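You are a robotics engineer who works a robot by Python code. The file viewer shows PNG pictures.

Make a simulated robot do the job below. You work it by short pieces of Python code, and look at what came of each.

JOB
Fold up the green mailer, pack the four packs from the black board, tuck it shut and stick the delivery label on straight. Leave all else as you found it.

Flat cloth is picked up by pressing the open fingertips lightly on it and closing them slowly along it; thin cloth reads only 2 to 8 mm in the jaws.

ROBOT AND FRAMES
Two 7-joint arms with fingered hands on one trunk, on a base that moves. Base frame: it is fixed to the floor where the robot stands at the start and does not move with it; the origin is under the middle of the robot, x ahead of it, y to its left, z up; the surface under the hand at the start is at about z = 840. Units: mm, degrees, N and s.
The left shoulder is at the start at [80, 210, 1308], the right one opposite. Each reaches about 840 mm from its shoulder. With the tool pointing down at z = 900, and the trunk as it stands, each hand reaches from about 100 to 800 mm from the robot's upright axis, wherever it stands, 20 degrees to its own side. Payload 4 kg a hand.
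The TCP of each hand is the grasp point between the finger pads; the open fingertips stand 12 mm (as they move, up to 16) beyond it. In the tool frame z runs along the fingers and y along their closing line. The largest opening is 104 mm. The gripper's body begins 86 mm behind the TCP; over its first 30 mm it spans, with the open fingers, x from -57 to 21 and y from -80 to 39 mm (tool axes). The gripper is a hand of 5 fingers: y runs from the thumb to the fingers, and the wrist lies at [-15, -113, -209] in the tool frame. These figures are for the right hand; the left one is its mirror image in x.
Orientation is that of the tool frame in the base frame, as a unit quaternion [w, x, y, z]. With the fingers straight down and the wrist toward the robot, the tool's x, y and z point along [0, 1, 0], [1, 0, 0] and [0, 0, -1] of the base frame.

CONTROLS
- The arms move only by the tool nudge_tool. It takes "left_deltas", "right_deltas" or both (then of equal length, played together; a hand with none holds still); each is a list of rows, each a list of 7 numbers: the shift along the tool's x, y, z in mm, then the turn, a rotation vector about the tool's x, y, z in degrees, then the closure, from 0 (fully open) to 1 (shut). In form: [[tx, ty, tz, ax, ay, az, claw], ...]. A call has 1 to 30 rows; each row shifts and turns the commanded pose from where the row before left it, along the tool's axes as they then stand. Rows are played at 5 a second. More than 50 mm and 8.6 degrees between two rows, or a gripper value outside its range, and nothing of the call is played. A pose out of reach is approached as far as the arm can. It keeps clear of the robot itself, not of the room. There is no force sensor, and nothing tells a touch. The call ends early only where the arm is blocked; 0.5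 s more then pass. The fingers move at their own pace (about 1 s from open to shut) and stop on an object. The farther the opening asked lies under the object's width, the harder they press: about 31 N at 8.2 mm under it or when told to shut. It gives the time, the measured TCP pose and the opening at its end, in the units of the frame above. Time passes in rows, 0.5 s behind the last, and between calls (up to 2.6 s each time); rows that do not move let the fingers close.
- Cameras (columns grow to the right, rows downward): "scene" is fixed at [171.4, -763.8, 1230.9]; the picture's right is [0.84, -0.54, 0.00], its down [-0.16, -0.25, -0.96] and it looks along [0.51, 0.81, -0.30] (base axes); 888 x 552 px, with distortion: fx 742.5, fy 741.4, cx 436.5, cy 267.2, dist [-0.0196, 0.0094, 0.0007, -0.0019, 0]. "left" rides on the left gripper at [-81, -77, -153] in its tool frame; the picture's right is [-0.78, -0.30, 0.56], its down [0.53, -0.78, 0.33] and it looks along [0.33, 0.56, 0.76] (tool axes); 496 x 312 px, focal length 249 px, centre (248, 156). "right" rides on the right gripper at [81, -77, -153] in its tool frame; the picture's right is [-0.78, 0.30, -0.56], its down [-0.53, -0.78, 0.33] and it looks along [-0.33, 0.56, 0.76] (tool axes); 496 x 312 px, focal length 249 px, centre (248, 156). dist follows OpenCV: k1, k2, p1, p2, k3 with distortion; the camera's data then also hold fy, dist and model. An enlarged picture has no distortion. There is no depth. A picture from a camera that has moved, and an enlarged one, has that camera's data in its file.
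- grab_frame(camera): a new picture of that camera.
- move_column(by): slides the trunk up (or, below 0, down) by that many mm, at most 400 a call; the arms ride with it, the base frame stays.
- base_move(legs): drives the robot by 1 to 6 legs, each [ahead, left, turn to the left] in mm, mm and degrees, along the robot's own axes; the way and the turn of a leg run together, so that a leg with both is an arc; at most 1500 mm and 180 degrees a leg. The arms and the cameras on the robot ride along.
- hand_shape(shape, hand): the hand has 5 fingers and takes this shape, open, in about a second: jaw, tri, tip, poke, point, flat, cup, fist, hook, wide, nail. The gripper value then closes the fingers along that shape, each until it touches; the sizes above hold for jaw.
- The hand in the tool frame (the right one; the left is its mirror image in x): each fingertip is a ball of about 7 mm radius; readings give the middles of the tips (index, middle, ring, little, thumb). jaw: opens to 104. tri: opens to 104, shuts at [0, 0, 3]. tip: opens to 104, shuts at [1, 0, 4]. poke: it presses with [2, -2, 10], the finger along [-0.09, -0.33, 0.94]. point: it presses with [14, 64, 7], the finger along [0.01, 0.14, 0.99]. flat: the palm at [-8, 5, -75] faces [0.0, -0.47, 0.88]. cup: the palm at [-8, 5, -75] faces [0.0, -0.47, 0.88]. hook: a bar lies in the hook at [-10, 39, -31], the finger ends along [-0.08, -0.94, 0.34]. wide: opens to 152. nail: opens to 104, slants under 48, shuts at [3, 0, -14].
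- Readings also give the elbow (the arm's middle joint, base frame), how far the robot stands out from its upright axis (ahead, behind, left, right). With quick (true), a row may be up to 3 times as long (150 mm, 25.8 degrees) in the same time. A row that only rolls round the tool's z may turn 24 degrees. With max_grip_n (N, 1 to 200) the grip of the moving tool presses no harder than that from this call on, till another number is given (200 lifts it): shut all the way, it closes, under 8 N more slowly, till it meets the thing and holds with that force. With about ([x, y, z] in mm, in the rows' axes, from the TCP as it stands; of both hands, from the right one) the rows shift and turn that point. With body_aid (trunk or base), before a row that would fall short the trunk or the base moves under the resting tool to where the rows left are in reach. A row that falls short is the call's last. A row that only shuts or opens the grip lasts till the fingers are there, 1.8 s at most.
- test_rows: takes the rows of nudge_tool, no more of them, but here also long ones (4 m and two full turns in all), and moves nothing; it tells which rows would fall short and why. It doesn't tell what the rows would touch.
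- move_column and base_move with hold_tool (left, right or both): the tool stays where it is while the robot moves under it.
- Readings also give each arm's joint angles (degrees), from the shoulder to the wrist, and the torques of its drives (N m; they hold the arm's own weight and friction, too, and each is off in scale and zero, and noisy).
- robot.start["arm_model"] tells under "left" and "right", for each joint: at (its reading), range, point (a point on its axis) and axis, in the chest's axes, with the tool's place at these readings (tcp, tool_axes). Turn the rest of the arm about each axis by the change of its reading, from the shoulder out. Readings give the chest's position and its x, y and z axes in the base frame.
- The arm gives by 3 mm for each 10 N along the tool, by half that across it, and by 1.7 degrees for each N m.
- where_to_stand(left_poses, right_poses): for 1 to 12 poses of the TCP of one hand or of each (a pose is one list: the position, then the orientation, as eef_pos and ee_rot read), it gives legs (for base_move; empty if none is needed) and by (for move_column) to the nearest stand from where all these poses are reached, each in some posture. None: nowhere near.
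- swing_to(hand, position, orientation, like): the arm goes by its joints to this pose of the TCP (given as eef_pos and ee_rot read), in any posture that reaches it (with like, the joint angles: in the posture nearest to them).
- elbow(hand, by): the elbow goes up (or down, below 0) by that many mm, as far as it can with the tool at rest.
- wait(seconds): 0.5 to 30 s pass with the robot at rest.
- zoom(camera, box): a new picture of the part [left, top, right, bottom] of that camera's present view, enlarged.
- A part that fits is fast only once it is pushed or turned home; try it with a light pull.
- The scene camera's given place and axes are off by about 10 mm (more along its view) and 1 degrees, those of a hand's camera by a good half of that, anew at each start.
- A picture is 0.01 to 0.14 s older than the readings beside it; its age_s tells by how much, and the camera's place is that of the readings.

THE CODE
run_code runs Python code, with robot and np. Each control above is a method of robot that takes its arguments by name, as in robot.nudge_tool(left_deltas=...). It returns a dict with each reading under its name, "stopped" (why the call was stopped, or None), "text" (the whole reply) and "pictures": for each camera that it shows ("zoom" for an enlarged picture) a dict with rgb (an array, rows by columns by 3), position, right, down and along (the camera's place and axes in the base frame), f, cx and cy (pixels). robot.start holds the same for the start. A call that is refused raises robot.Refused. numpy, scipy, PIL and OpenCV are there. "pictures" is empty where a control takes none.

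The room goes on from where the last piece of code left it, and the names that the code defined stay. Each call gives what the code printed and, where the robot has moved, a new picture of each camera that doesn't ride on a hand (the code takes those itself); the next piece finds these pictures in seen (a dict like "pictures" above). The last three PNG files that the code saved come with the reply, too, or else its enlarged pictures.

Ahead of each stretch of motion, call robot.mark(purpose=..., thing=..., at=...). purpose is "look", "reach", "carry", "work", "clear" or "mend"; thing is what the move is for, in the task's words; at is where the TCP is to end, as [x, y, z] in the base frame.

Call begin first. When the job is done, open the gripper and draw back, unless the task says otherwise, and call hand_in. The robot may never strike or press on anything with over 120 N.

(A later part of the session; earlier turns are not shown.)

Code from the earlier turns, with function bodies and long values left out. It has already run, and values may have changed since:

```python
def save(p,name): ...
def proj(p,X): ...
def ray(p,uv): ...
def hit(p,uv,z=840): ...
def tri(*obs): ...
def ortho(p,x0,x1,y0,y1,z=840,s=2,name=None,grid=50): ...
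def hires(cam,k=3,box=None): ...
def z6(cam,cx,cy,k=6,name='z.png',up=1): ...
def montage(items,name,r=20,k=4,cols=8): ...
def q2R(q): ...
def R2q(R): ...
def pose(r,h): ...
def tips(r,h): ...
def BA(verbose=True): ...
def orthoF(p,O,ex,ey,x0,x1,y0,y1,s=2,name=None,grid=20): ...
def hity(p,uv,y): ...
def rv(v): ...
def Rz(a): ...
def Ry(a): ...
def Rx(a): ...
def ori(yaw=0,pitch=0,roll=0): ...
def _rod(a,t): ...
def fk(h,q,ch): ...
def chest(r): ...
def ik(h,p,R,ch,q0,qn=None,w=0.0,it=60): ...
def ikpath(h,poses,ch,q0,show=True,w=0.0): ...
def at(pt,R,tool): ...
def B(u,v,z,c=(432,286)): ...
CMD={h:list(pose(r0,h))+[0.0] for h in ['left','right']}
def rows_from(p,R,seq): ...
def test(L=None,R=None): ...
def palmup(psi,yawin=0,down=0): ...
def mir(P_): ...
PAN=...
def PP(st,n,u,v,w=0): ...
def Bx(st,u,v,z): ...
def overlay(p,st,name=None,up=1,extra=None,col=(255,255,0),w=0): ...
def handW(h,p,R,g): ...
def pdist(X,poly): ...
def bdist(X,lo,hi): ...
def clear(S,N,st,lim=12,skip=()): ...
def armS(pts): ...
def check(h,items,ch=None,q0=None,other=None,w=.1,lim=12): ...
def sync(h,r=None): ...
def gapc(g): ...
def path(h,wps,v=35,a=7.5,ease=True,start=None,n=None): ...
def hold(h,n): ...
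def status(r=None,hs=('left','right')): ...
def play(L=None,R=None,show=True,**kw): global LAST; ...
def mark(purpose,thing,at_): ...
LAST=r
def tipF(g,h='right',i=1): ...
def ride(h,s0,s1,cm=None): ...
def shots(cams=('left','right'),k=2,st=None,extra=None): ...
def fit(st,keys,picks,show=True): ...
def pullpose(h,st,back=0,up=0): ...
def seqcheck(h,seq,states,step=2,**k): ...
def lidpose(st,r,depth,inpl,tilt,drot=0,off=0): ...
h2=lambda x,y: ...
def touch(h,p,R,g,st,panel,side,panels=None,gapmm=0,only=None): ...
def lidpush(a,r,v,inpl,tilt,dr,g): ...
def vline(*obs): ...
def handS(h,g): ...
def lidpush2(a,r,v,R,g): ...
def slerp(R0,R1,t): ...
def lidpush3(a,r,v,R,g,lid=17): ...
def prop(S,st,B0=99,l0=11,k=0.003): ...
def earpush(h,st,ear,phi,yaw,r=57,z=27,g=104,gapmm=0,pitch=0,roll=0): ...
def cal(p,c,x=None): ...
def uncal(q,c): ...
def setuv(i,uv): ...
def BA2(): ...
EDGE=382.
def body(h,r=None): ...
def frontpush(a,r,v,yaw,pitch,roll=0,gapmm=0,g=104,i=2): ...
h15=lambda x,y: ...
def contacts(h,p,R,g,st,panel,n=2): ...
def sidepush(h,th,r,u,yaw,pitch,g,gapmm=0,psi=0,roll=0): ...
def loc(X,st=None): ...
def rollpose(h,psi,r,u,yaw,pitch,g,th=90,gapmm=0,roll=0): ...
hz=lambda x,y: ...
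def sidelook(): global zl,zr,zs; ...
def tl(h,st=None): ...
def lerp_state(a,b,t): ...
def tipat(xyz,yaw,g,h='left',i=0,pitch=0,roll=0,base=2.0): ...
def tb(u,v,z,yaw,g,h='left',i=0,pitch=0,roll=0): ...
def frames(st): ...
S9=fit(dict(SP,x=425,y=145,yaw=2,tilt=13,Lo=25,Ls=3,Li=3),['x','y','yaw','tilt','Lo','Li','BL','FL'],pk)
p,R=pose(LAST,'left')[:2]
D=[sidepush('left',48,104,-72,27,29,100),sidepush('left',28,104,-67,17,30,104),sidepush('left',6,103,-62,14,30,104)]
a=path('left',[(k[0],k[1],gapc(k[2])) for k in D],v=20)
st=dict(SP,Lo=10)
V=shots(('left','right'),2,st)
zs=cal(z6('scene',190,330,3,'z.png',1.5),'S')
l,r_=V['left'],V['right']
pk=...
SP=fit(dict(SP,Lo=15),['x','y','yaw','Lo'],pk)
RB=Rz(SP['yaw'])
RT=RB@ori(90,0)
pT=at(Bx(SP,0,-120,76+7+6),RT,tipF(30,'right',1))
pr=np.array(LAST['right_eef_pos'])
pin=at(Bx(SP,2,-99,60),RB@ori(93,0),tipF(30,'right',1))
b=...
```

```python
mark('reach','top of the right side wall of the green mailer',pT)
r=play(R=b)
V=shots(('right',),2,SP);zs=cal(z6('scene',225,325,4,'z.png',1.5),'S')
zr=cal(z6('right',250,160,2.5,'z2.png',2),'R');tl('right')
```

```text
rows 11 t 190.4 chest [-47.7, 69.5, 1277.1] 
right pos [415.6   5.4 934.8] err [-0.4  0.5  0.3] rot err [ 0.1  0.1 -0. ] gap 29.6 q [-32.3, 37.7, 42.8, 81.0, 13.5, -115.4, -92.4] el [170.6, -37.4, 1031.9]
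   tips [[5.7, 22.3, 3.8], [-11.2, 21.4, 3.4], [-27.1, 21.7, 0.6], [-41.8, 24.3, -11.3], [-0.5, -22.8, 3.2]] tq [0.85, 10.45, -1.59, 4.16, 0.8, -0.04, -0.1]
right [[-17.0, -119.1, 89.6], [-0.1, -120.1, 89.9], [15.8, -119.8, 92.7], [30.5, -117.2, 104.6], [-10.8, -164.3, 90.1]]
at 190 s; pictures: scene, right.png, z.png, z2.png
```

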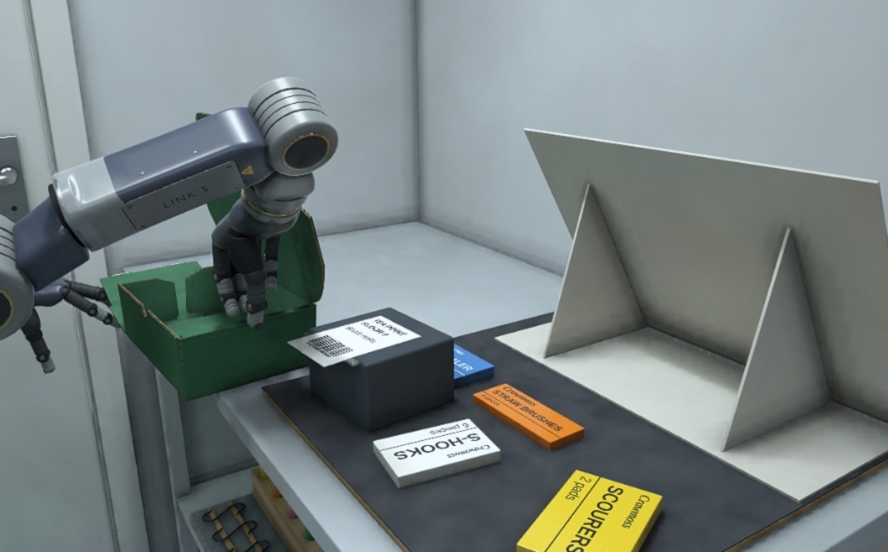

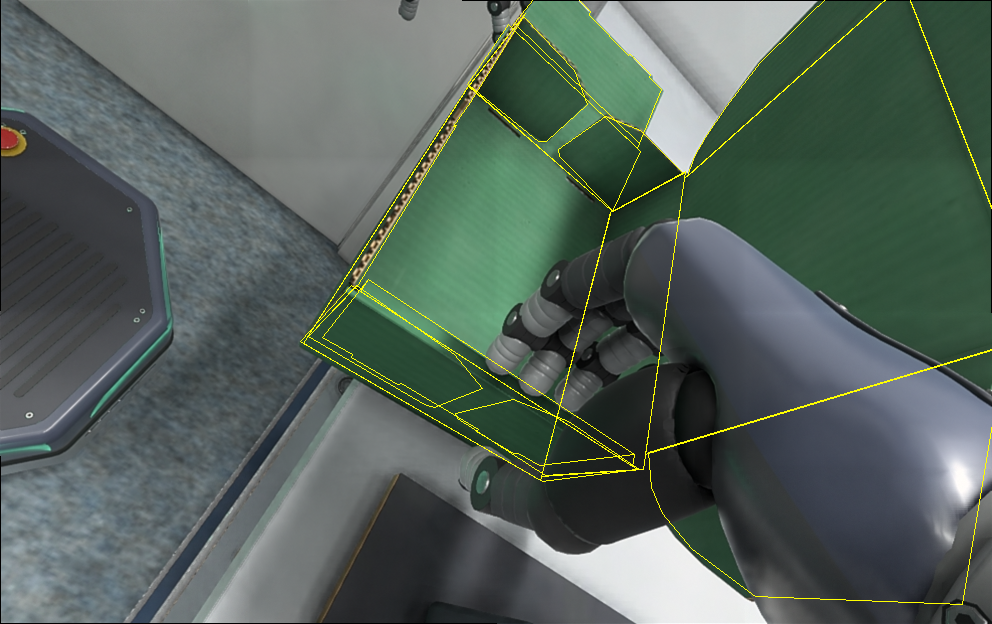

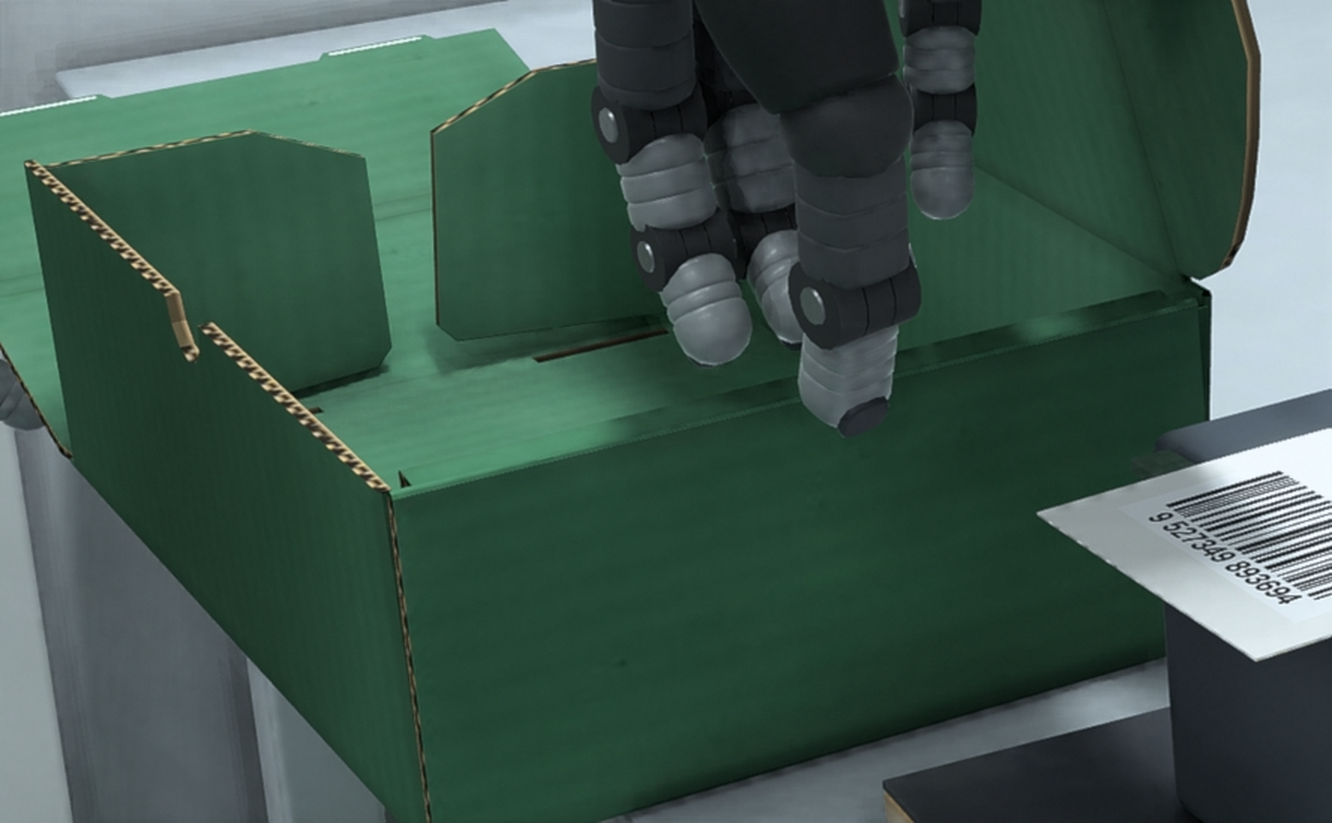

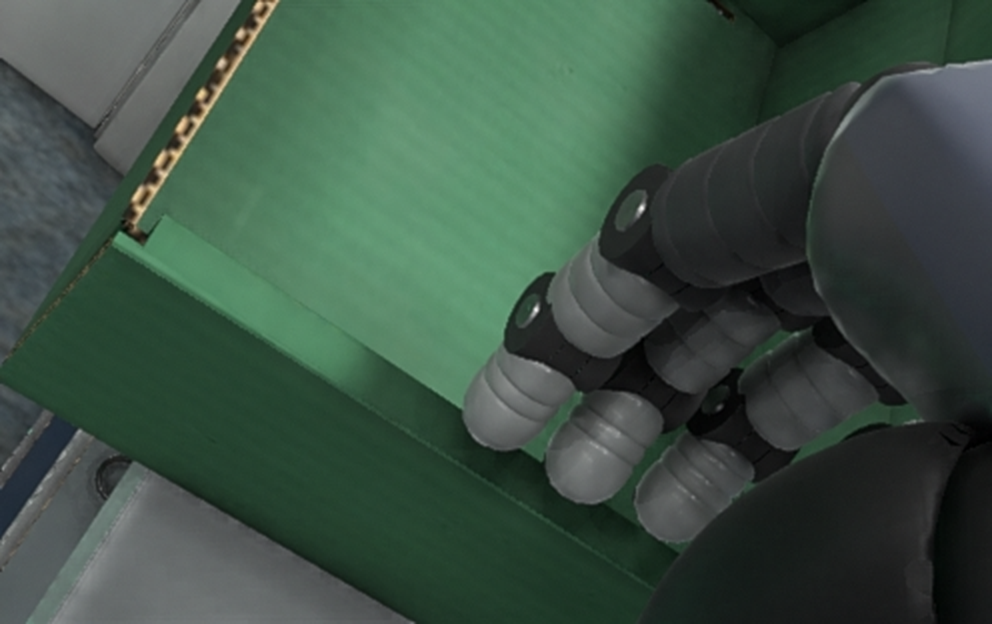

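```python
s_=fit(SP,['y','Rs'],[('Ro',(-80.5,-197,-1.5),zr,h2(111,246)),('Rs',(-76.5,-203,-1.5),zr,h2(162,215)),('Ro',(-80.5,-197,-1.5),zs,h15(393,499)),('Rs',(-76.5,-203,-1.5),zs,h15(402,470))])
zs0=zs;zr0=zr
pP=pT+RB@[0,-1.3,-20.5]
mark('work','top of the right side wall of the green mailer',pP)
b=path('right',[(pT+RB@[0,-1.3,-5],RT,gapc(30),5),(pP,RT,gapc(30),4.5)],ease=False)
r=play(R=b)
zs=cal(z6('scene',225,325,4,'z.png',1.5),'S')
zr=cal(z6('right',250,160,2.5,'z2.png',2),'R');tl('right')
```

```text
{'y': 145.59, 'Rs': 90.12} res mm [1.3 1.  2.3 1.9]
rows 5 t 191.9 chest [-50.6, 71.2, 1278.2] 
right pos [414.2   5.7 927.2] err [-1.9  2.1 13.2] rot err [1.3 0.1 0.2] gap 30.5 q [-31.7, 36.9, 43.2, 79.5, 14.9, -113.8, -93.4] el [165.0, -40.4, 1032.5]
   tips [[6.0, 19.0, 3.0], [-10.7, 19.9, 3.8], [-27.1, 21.7, 0.6], [-41.8, 24.3, -11.3], [-0.5, -22.8, 3.2]] tq [1.58, 0.88, -0.49, -0.97, -2.32, 0.86, -0.45]
right [[-18.8, -122.0, 83.1], [-2.1, -121.0, 82.3], [14.3, -119.2, 85.6], [29.0, -116.9, 97.6], [-12.1, -163.8, 82.0]]
at 192 s; pictures: scene, z.png, z2.png
```

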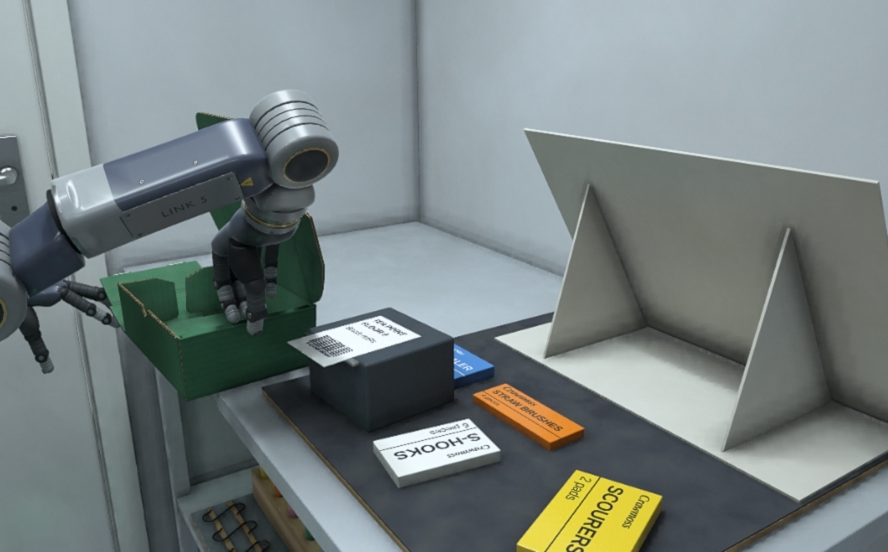

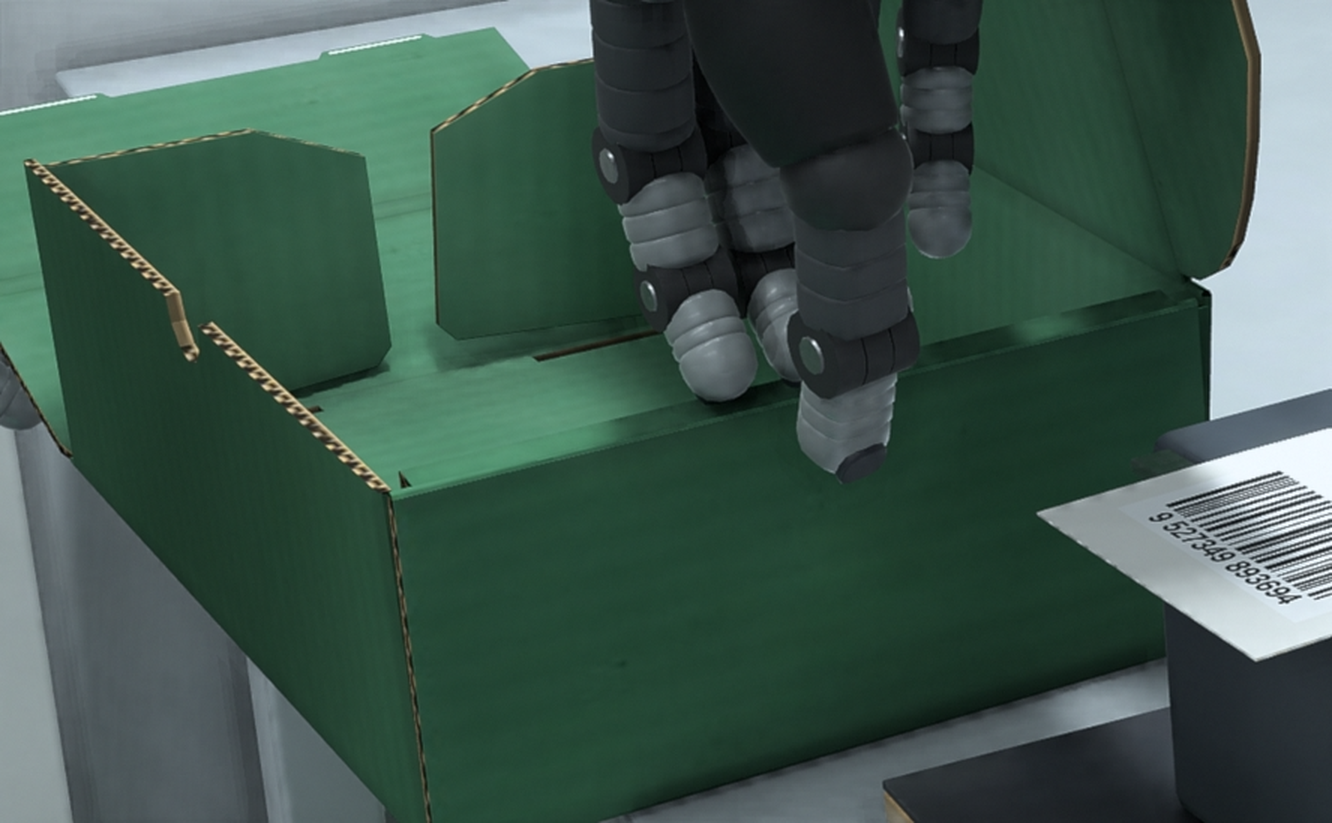

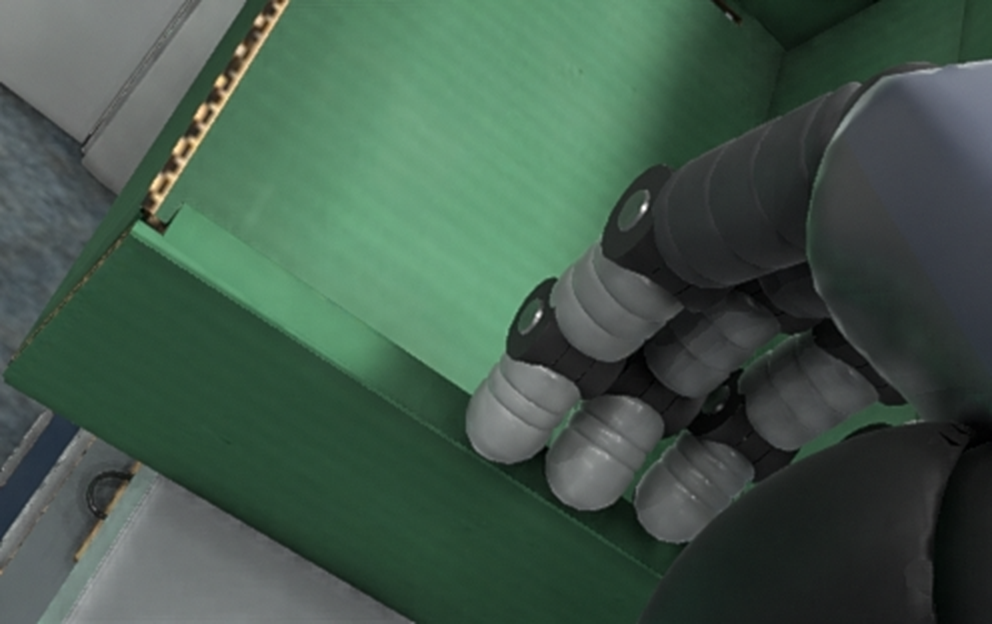

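```python
SP.update(Rs=88,Ri=92,y=146.5)
RH=RB@ori(78,0,-3);gH=34
pH=at(Bx(SP,4,-10,1.5+7.2),RH,tipF(gH,'right',1))
S,N=handW('right',pH,RH,gH);print([(n,loc(x[:3]).round(1)) for n,x in zip(N,S) if n.endswith('tip')])
Rm=RB@ori(85,0,-1)
Rw=[(pT+RB@[0,0,-1],RT,gapc(30),11),(at(Bx(SP,0,-90,93),Rm,tipF(30,'right',1)),Rm,gapc(30),22),(at(Bx(SP,2,-42,88),RH,tipF(gH,'right',1)),RH,gapc(gH),24),(pH+[0,-4,35],RH,gapc(gH),22),(pH+[0,0,3],RH,gapc(gH),14),(pH+[0,0,-8],RH,gapc(gH),6)]
b=path('right',Rw);print(len(b))
o=seqcheck('right',b,SP,step=1,w=.01,lim=14)
oth=handW('right',pH,RH,gH)
H=[rollpose('left',10,45,-16,52,30,88,th=76),rollpose('left',22,48,-6,70,30,80,th=86),rollpose('left',50,50,2,84,28,72,th=89),rollpose('left',90,50,3,87,24,58),rollpose('left',112,50,3,88,15,52),rollpose('left',135,50,3,89,6,44),rollpose('left',160,50,3,90,1,27),rollpose('left',176,50,3,90,0,13)]
o=check('left',[(str(k[3]['Ls']*2),)+k for k in H],w=.01,other=oth)
```

```text
[('idx_tip', array([-12.6,  -6.5,   8.3])), ('mid_tip', array([  4. , -10. ,   8.7])), ('ring_tip', array([ 20.1, -12.4,  13.6])), ('lit_tip', array([ 34.4, -14.1,  26.3])), ('th_tip', array([-17. , -55.5,   9.4]))]
14
0        [ -10   31    9   78   34 -107  -81]  el [ 163 -112 1012] wr [ 440 -108 1128] ['FR:idx_tip 4', 'BR:ring_tip 5', 'Ro:mid_tip -6', 'Rs:idx_tip -7', 'Ri:idx_tip -5'] 
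1        [  -6   32    2   79   38 -107  -78]  el [ 167 -125 1013] wr [ 440 -108 1137] ['FR:idx_tip 12', 'BR:ring_tip 14', 'Ro:mid_tip 1', 'Rs:mid_tip -1', 'Ri:mid_tip 1'] 
2        [  -5   32    1   80   39 -107  -77]  el [ 169 -127 1014] wr [ 439 -105 1144] ['Ro:mid_tip 9', 'Rs:mid_tip 6', 'Ri:mid_tip 8'] 
3        [  -8   30   -1   83   38 -103  -70]  el [ 161 -122 1010] wr [ 425  -83 1148] [] 
4        [-10  28  -2  86  36 -99 -64]  el [ 151 -118 1006] wr [ 410  -60 1147] ['Ro:th_tip 13', 'Rs:th_tip 10', 'Ri:th_tip 11'] 
5        [-13  27  -4  87  34 -94 -59]  el [ 144 -115 1003] wr [ 397  -36 1144] [] 
6        [-14  27  -6  85  34 -91 -57]  el [ 142 -113 1002] wr [ 396  -20 1135] [] 
7        [-15  26  -6  82  33 -86 -58]  el [ 137 -112 1000] wr [ 396   -8 1114] [] 
8        [-16  25  -7  80  33 -83 -59]  el [ 133 -112  999] wr [ 396   -2 1095] [] 
9        [-16  24  -7  78  33 -81 -60]  el [ 130 -113  997] wr [ 396    0 1080] [] 
10       [-16  24  -7  76  34 -79 -61]  el [ 127 -113  996] wr [ 396    1 1068] ['base:idx_tip 4', 'table:idx_tip 7'] 
11       [-16  23  -7  75  34 -78 -62]  el [ 125 -114  996] wr [ 396    1 1060] ['base:idx_tip -3', 'table:idx_tip -0'] 
12       [-16  23  -7  75  34 -77 -62]  el [ 125 -114  996] wr [ 396    1 1056] ['base:idx_tip -7', 'table:idx_tip -4'] 
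13       [-16  23  -7  74  34 -77 -62]  el [ 124 -114  995] wr [ 396    1 1055] ['base:th_tip -8', 'table:idx_tip -5'] 
10.0     [  24    4   26   99   67 -101  -81]  el [ 34 274 978] wr [ 220  494 1065] ['Li:idx_tip 0', 'handle:fore 1'] other idx_tip-idx 141
22.0     [  24   16   18   88   65 -111  -84]  el [ 89 302 985] wr [ 300  496 1076] ['Li:idx_tip -0', 'handle:fore 10'] other idx_tip-idx 111
50.0     [  25   24    6   78   65 -113  -88]  el [121 322 996] wr [ 369  471 1076] ['Li:idx_tip -0'] other idx_tip-idx 78
90.0     [  18   23    8   76   59 -110  -91]  el [123 308 995] wr [ 386  437 1062] ['FL:th_tip 0', 'Lo:th_tip 3', 'Ls:th 9', 'Li:mid_tip 0'] other idx_tip-idx 49
112.0    [  16   23    5   79   51 -109  -89]  el [124 306 995] wr [ 394  411 1076] ['FL:th_tip -2', 'Lo:th_tip 1', 'Ls:th 7', 'Li:mid_tip 0'] other idx_tip-idx 43
135.0    [  15   23    1   80   44 -107  -88]  el [124 306 995] wr [ 400  386 1086] ['FL:th_tip -1', 'Lo:th_tip 2', 'Ls:th 7', 'Li:mid_tip -0'] other idx-idx 44
160.0    [  16   23   -2   80   40 -106  -89]  el [124 308 995] wr [ 403  376 1083] ['FL:th_tip -1', 'Lo:th_tip 2', 'Ls:th 8', 'Li:mid_tip -0'] other idx-idx 47
176.0    [  16   23   -3   79   39 -105  -90]  el [123 310 995] wr [ 403  378 1080] ['FL:th_tip -2', 'BL:mid_tip 6', 'Lo:th_tip 1', 'Ls:th 10', 'Li:mid_tip -0'] other idx-idx 55
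at 192 s; pictures: none, as the robot has not moved
```

```python
mark('reach','base of the green mailer',pH)
r=play(R=b)
V=shots(('right',),2,SP);zs=cal(z6('scene',190,330,3,'z.png',1.5),'S');tl('right')
zr=cal(z6('right',200,220,2,'z2.png',2),'R')
```

```text
rows 14 t 194.9 chest [-50.2, 70.7, 1278.5] 
right pos [404.9 116.1 854.3] err [-1.   1.6  8.7] rot err [ 0.1  0.  -0.3] gap 35.3 q [-51.0, 28.3, 44.2, 76.6, 15.5, -84.5, -75.0] el [99.2, -30.4, 1003.6]
   tips [[6.1, 23.1, 2.8], [-11.6, 24.2, 4.2], [-26.4, 24.5, 0.3], [-42.2, 26.4, -12.2], [-0.1, -24.9, 3.4]] tq [1.25, 2.8, -0.62, -0.46, -1.12, 0.44, -0.3]
right [[-13.7, -5.6, 9.7], [3.9, -8.3, 9.2], [18.2, -11.1, 13.9], [33.4, -12.5, 27.2], [-17.8, -53.8, 9.4]]
at 195 s; pictures: scene, right.png, z.png, z2.png
```

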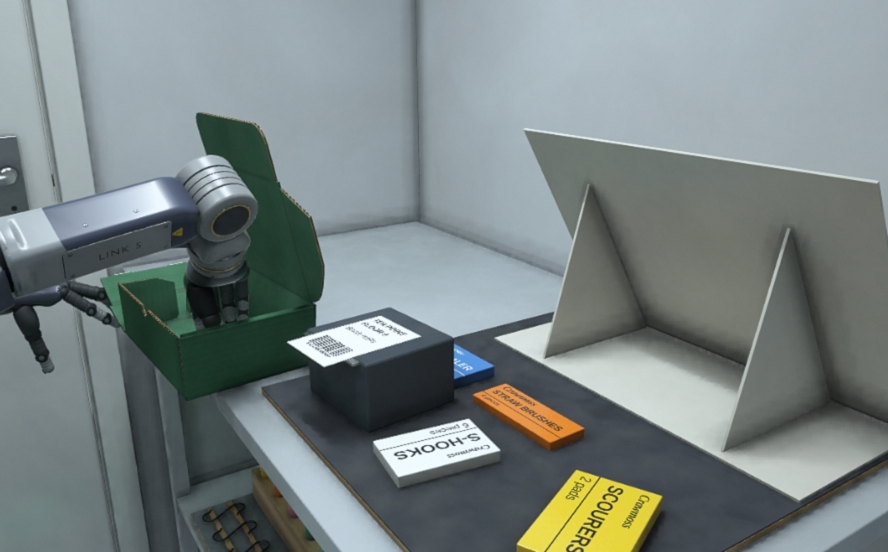

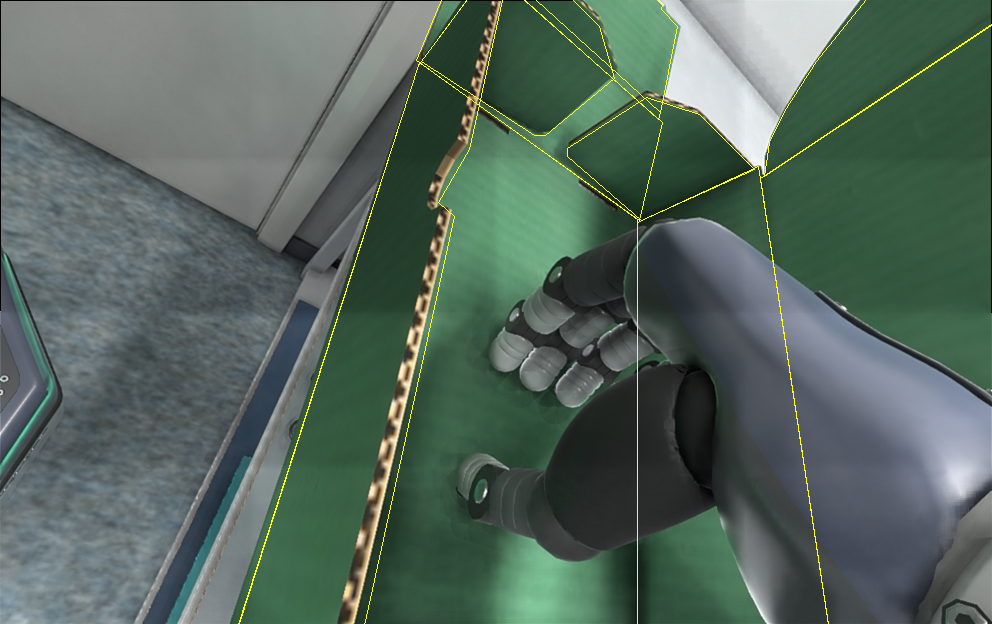

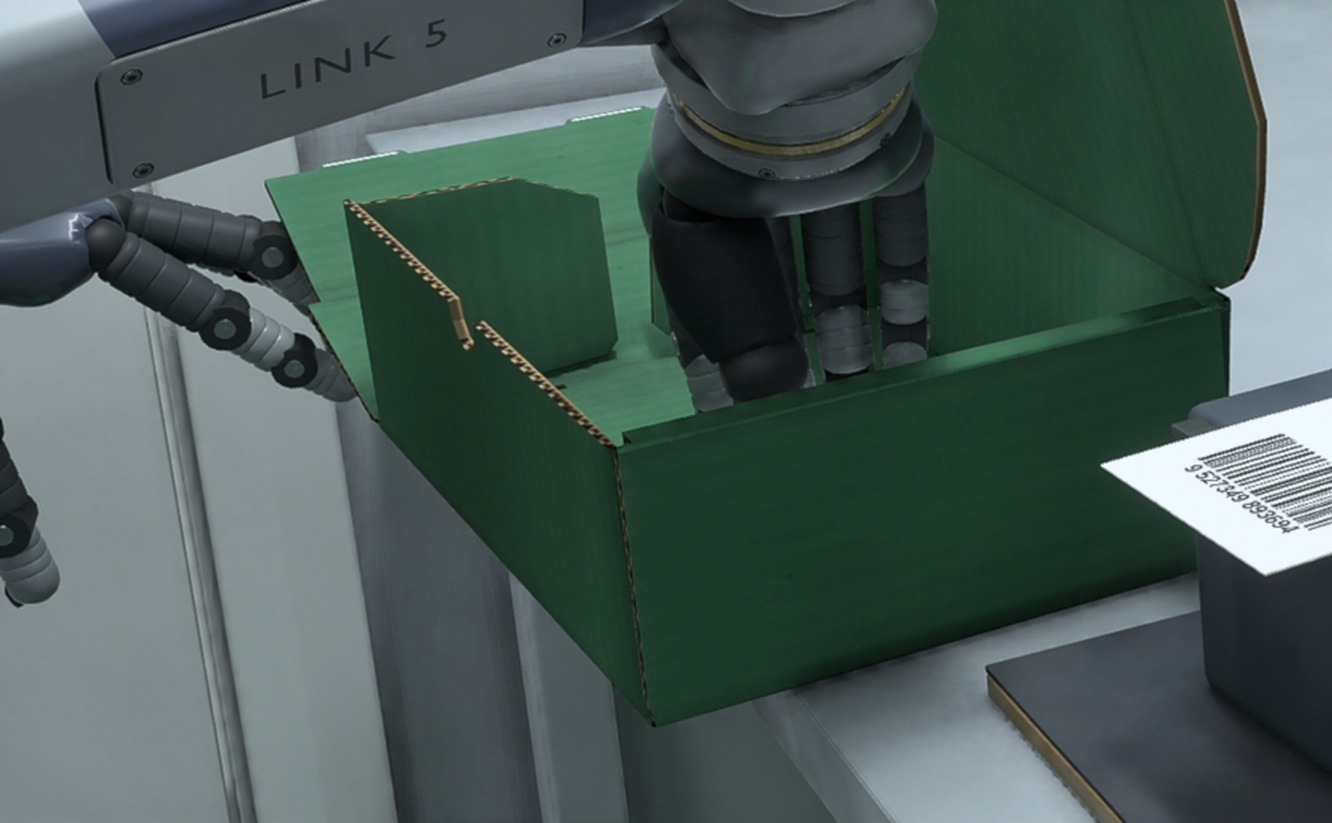

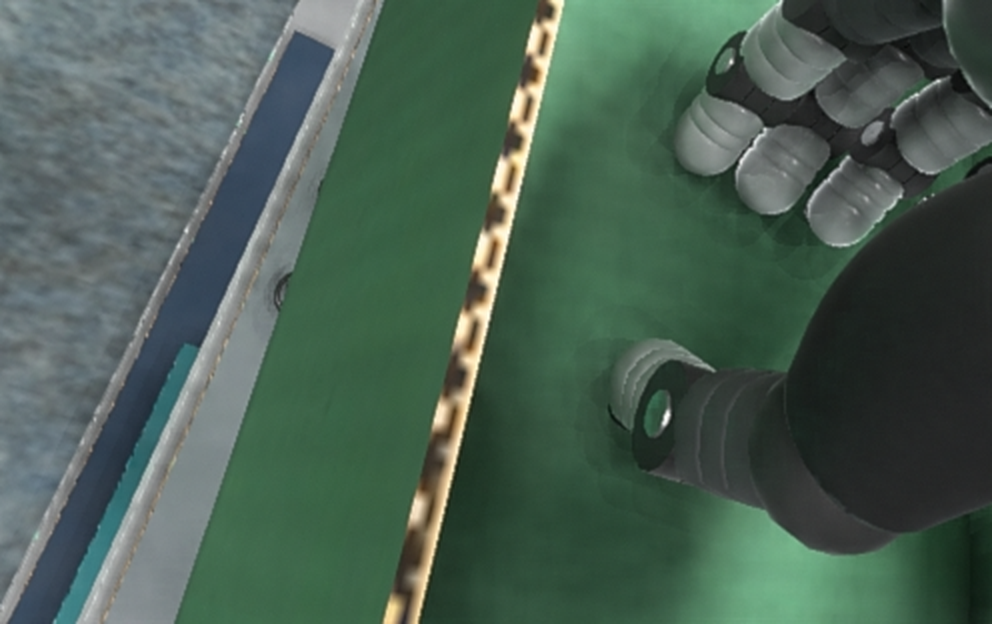

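```python
SP.update(x=414.3,y=147,yaw=4.6);RB=Rz(SP['yaw'])
G=[sidepush('left',*x) for x in [(20,106,-57,15,30,104),(45,114,-55,21,28,104),(65,121,-47,31,26,96)]]
H=[rollpose('left',10,44,-16,42,22,88,th=76),rollpose('left',22,47,-6,58,19,80,th=86),rollpose('left',50,50,2,78,21,72,th=89),rollpose('left',90,50,3,86,22,58),rollpose('left',112,50,3,88,15,52),rollpose('left',135,50,3,89,6,44)]
for k in G+H: print(k[3]['Lo'],contacts('left',*k,'Li',2))
oth=body('right')
o=check('left',[(f"S{k[3]['Lo']}",*k) for k in G+H],w=.01,other=oth,lim=14)
```

```text
20 [('idx', [-82.0, 244.0, -5.0], np.float64(-0.0)), ('idx', [-77.0, 241.0, -9.0], np.float64(0.0))]
45 [('idx', [-79.0, 263.0, -8.0], np.float64(-0.0)), ('idx', [-74.0, 258.0, -11.0], np.float64(1.2))]
65 [('idx', [-65.0, 277.0, -10.0], np.float64(-0.0)), ('idx', [-61.0, 270.0, -10.0], np.float64(0.5))]
76 [('idx_tip', [-28.0, 247.0, -9.0], np.float64(-0.0)), ('idx', [-30.0, 254.0, -10.0], np.float64(1.1))]
86 [('idx_tip', [-21.0, 253.0, -9.0], np.float64(-0.0)), ('idx', [-22.0, 260.0, -12.0], np.float64(3.5))]
89 [('idx_tip', [-15.0, 256.0, -9.0], np.float64(-0.0)), ('mid_tip', [2.0, 253.0, -11.0], np.float64(1.9))]
90 [('mid_tip', [3.0, 253.0, -9.0], np.float64(0.0)), ('idx_tip', [-14.0, 254.0, -9.0], np.float64(0.5))]
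90 [('mid_tip', [3.0, 253.0, -9.0], np.float64(0.0)), ('idx_tip', [-14.0, 253.0, -9.0], np.float64(0.6))]
90 [('mid_tip', [3.0, 253.0, -9.0], np.float64(-0.0)), ('idx_tip', [-14.0, 253.0, -9.0], np.float64(0.5))]
S20      [ 42 -22  16  96  77 -65 -96]  el [ -64  189 1007] wr [ 91 441 950] ['Li:idx -0'] other fore-fore 157
S45      [ 43 -19  16 107  70 -76 -85]  el [ -52  197 1001] wr [ 106  452 1014] ['Li:idx -0'] other fore-fore 157
S65      [ 38 -12  16 112  65 -85 -76]  el [-34 225 990] wr [ 143  457 1063] ['Li:idx -0'] other idx_tip-idx 169
S76      [ 30  -2  14 111  59 -93 -69]  el [  6 262 979] wr [ 203  456 1098] ['Li:idx_tip -0'] other idx_tip-idx 139
S86      [  25   10   12  104   56 -104  -70]  el [ 60 291 980] wr [ 269  455 1121] ['Li:idx_tip -0'] other idx_tip-idx 110
S89      [  21   21    9   88   58 -111  -81]  el [111 309 991] wr [ 349  452 1105] ['Li:idx_tip -0'] other idx_tip-idx 76
S90      [  17   23    8   78   58 -110  -89]  el [121 306 994] wr [ 383  432 1070] ['FL:th_tip 2', 'Lo:th_tip 4', 'Ls:th 8', 'Li:mid_tip 0'] other idx_tip-idx 47
S90      [  16   23    5   79   51 -109  -89]  el [124 306 995] wr [ 393  411 1076] ['FL:th_tip -2', 'Lo:th_tip 1', 'Ls:th 7', 'Li:mid_tip 0'] other idx_tip-idx 41
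S90      [  15   23    1   80   44 -107  -88]  el [124 306 995] wr [ 399  387 1086] ['FL:th_tip -1', 'Lo:th_tip 2', 'Ls:th 7', 'Li:mid_tip -0'] other idx-idx 43
at 195 s; pictures: none, as the robot has not moved
```

```python
G[1]=sidepush('left',45,110,-55,21,28,104);G[2]=sidepush('left',63,114,-46,31,26,96)
a=path('left',[(k[0],k[1],gapc(k[2])) for k in G+H[:1]],v=26)
mark('work','left side wall of the green mailer',H[0][0])
r=play(L=a)
st=H[0][3]
V=shots(('left','right'),2,st);zs=cal(z6('scene',170,290,3,'z.png',1.5),'S');overlay(zs,st,'z.png',up=1)
```

```text
rows 9 t 197.2 chest [-48.2, 72.4, 1279.4] 
left pos [338.7 334.8 943.8] err [-0.9  2.7 -2.4] rot err [-0.4  0.4  0.9] gap 90.8 q [-48.5, -26.2, 75.5, 111.3, 75.3, -69.5, -59.0] el [-74.5, 369.8, 1014.0]
   tips [[-5.1, 44.6, 6.6], [12.0, 48.9, 3.7], [27.3, 51.6, -0.8], [43.3, 52.1, -15.4], [0.6, -51.2, 2.8]] tq [-4.86, -0.01, -1.02, 9.82, 3.31, 0.17, 0.15]
at 198 s; pictures: scene, left.png, right.png, z.png
```

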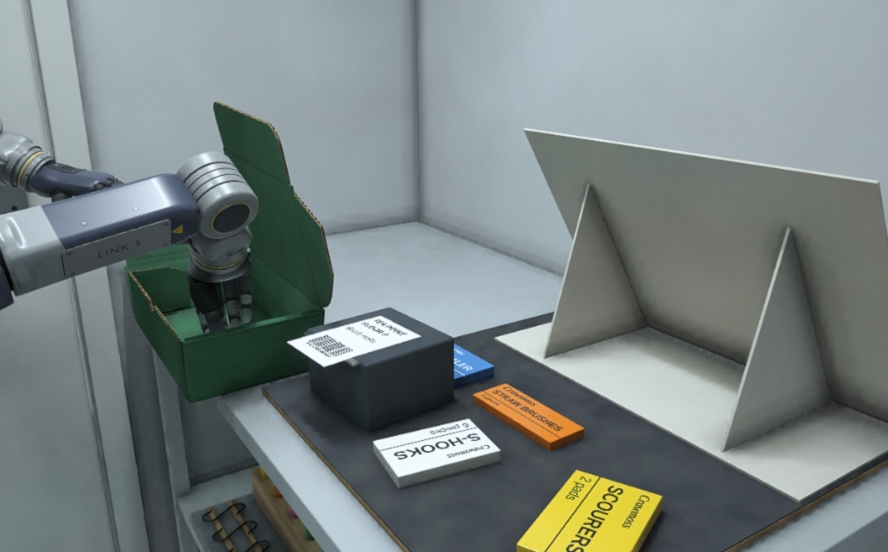

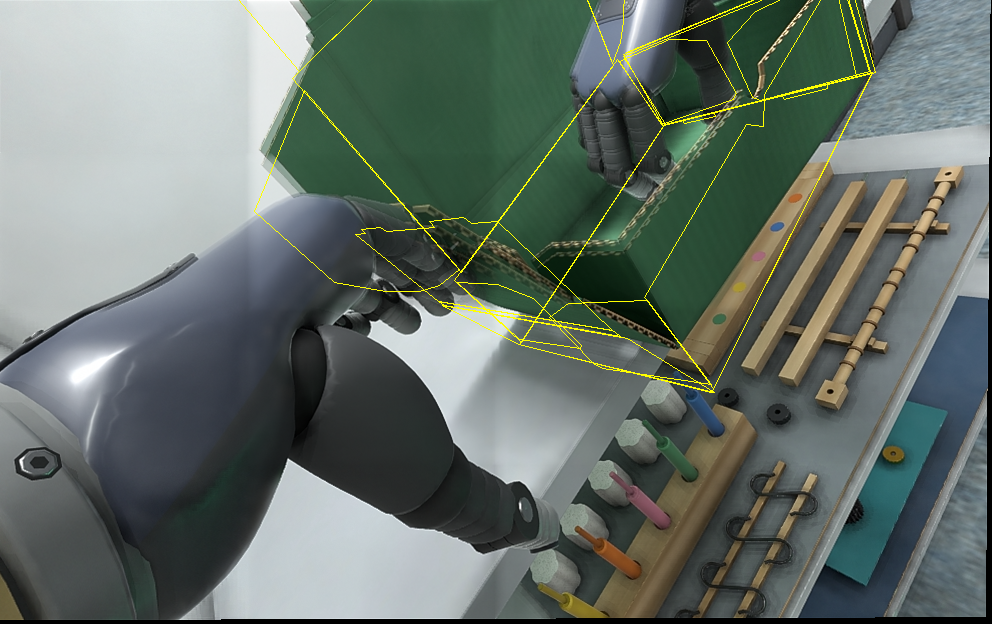

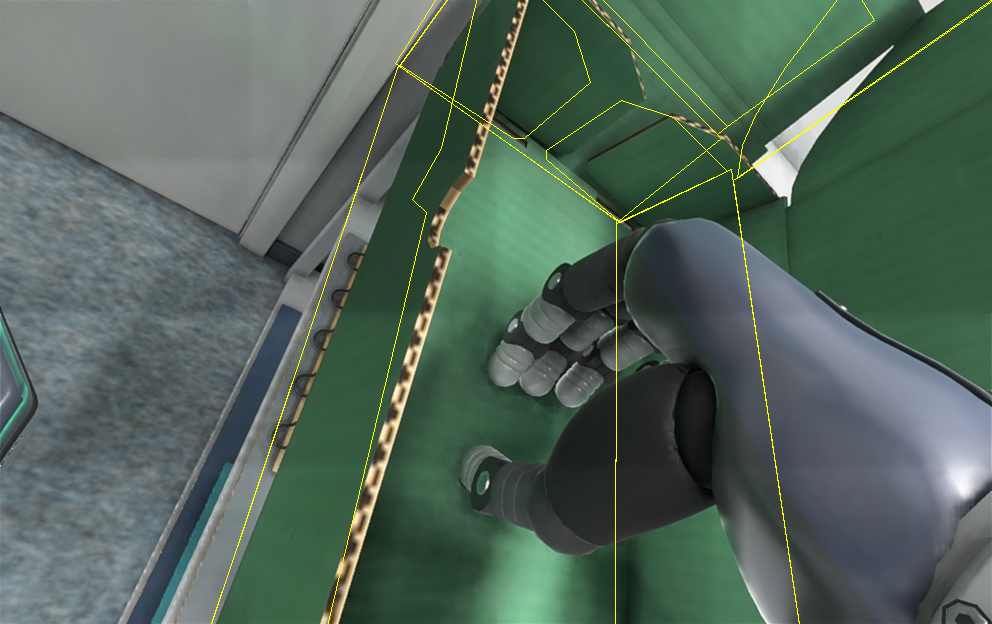

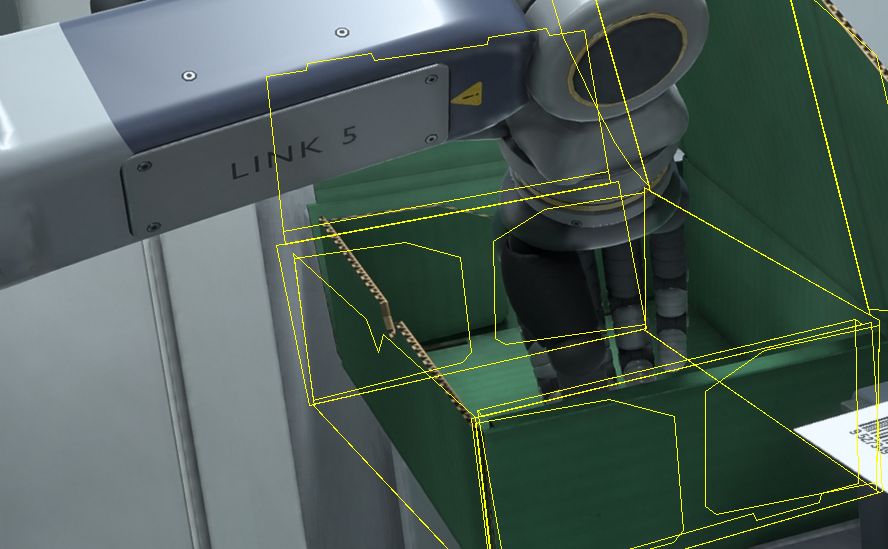

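```python
zr=cal(z6('right',300,65,2.6,'z2.png',3),'R')
zl=cal(z6('left',275,140,3,'z3.png',3),'L')
zs=cal(z6('scene',175,295,6,'z.png',1.5),'S')
```

```text
at 198 s; pictures: z2.png, z3.png, z.png
```

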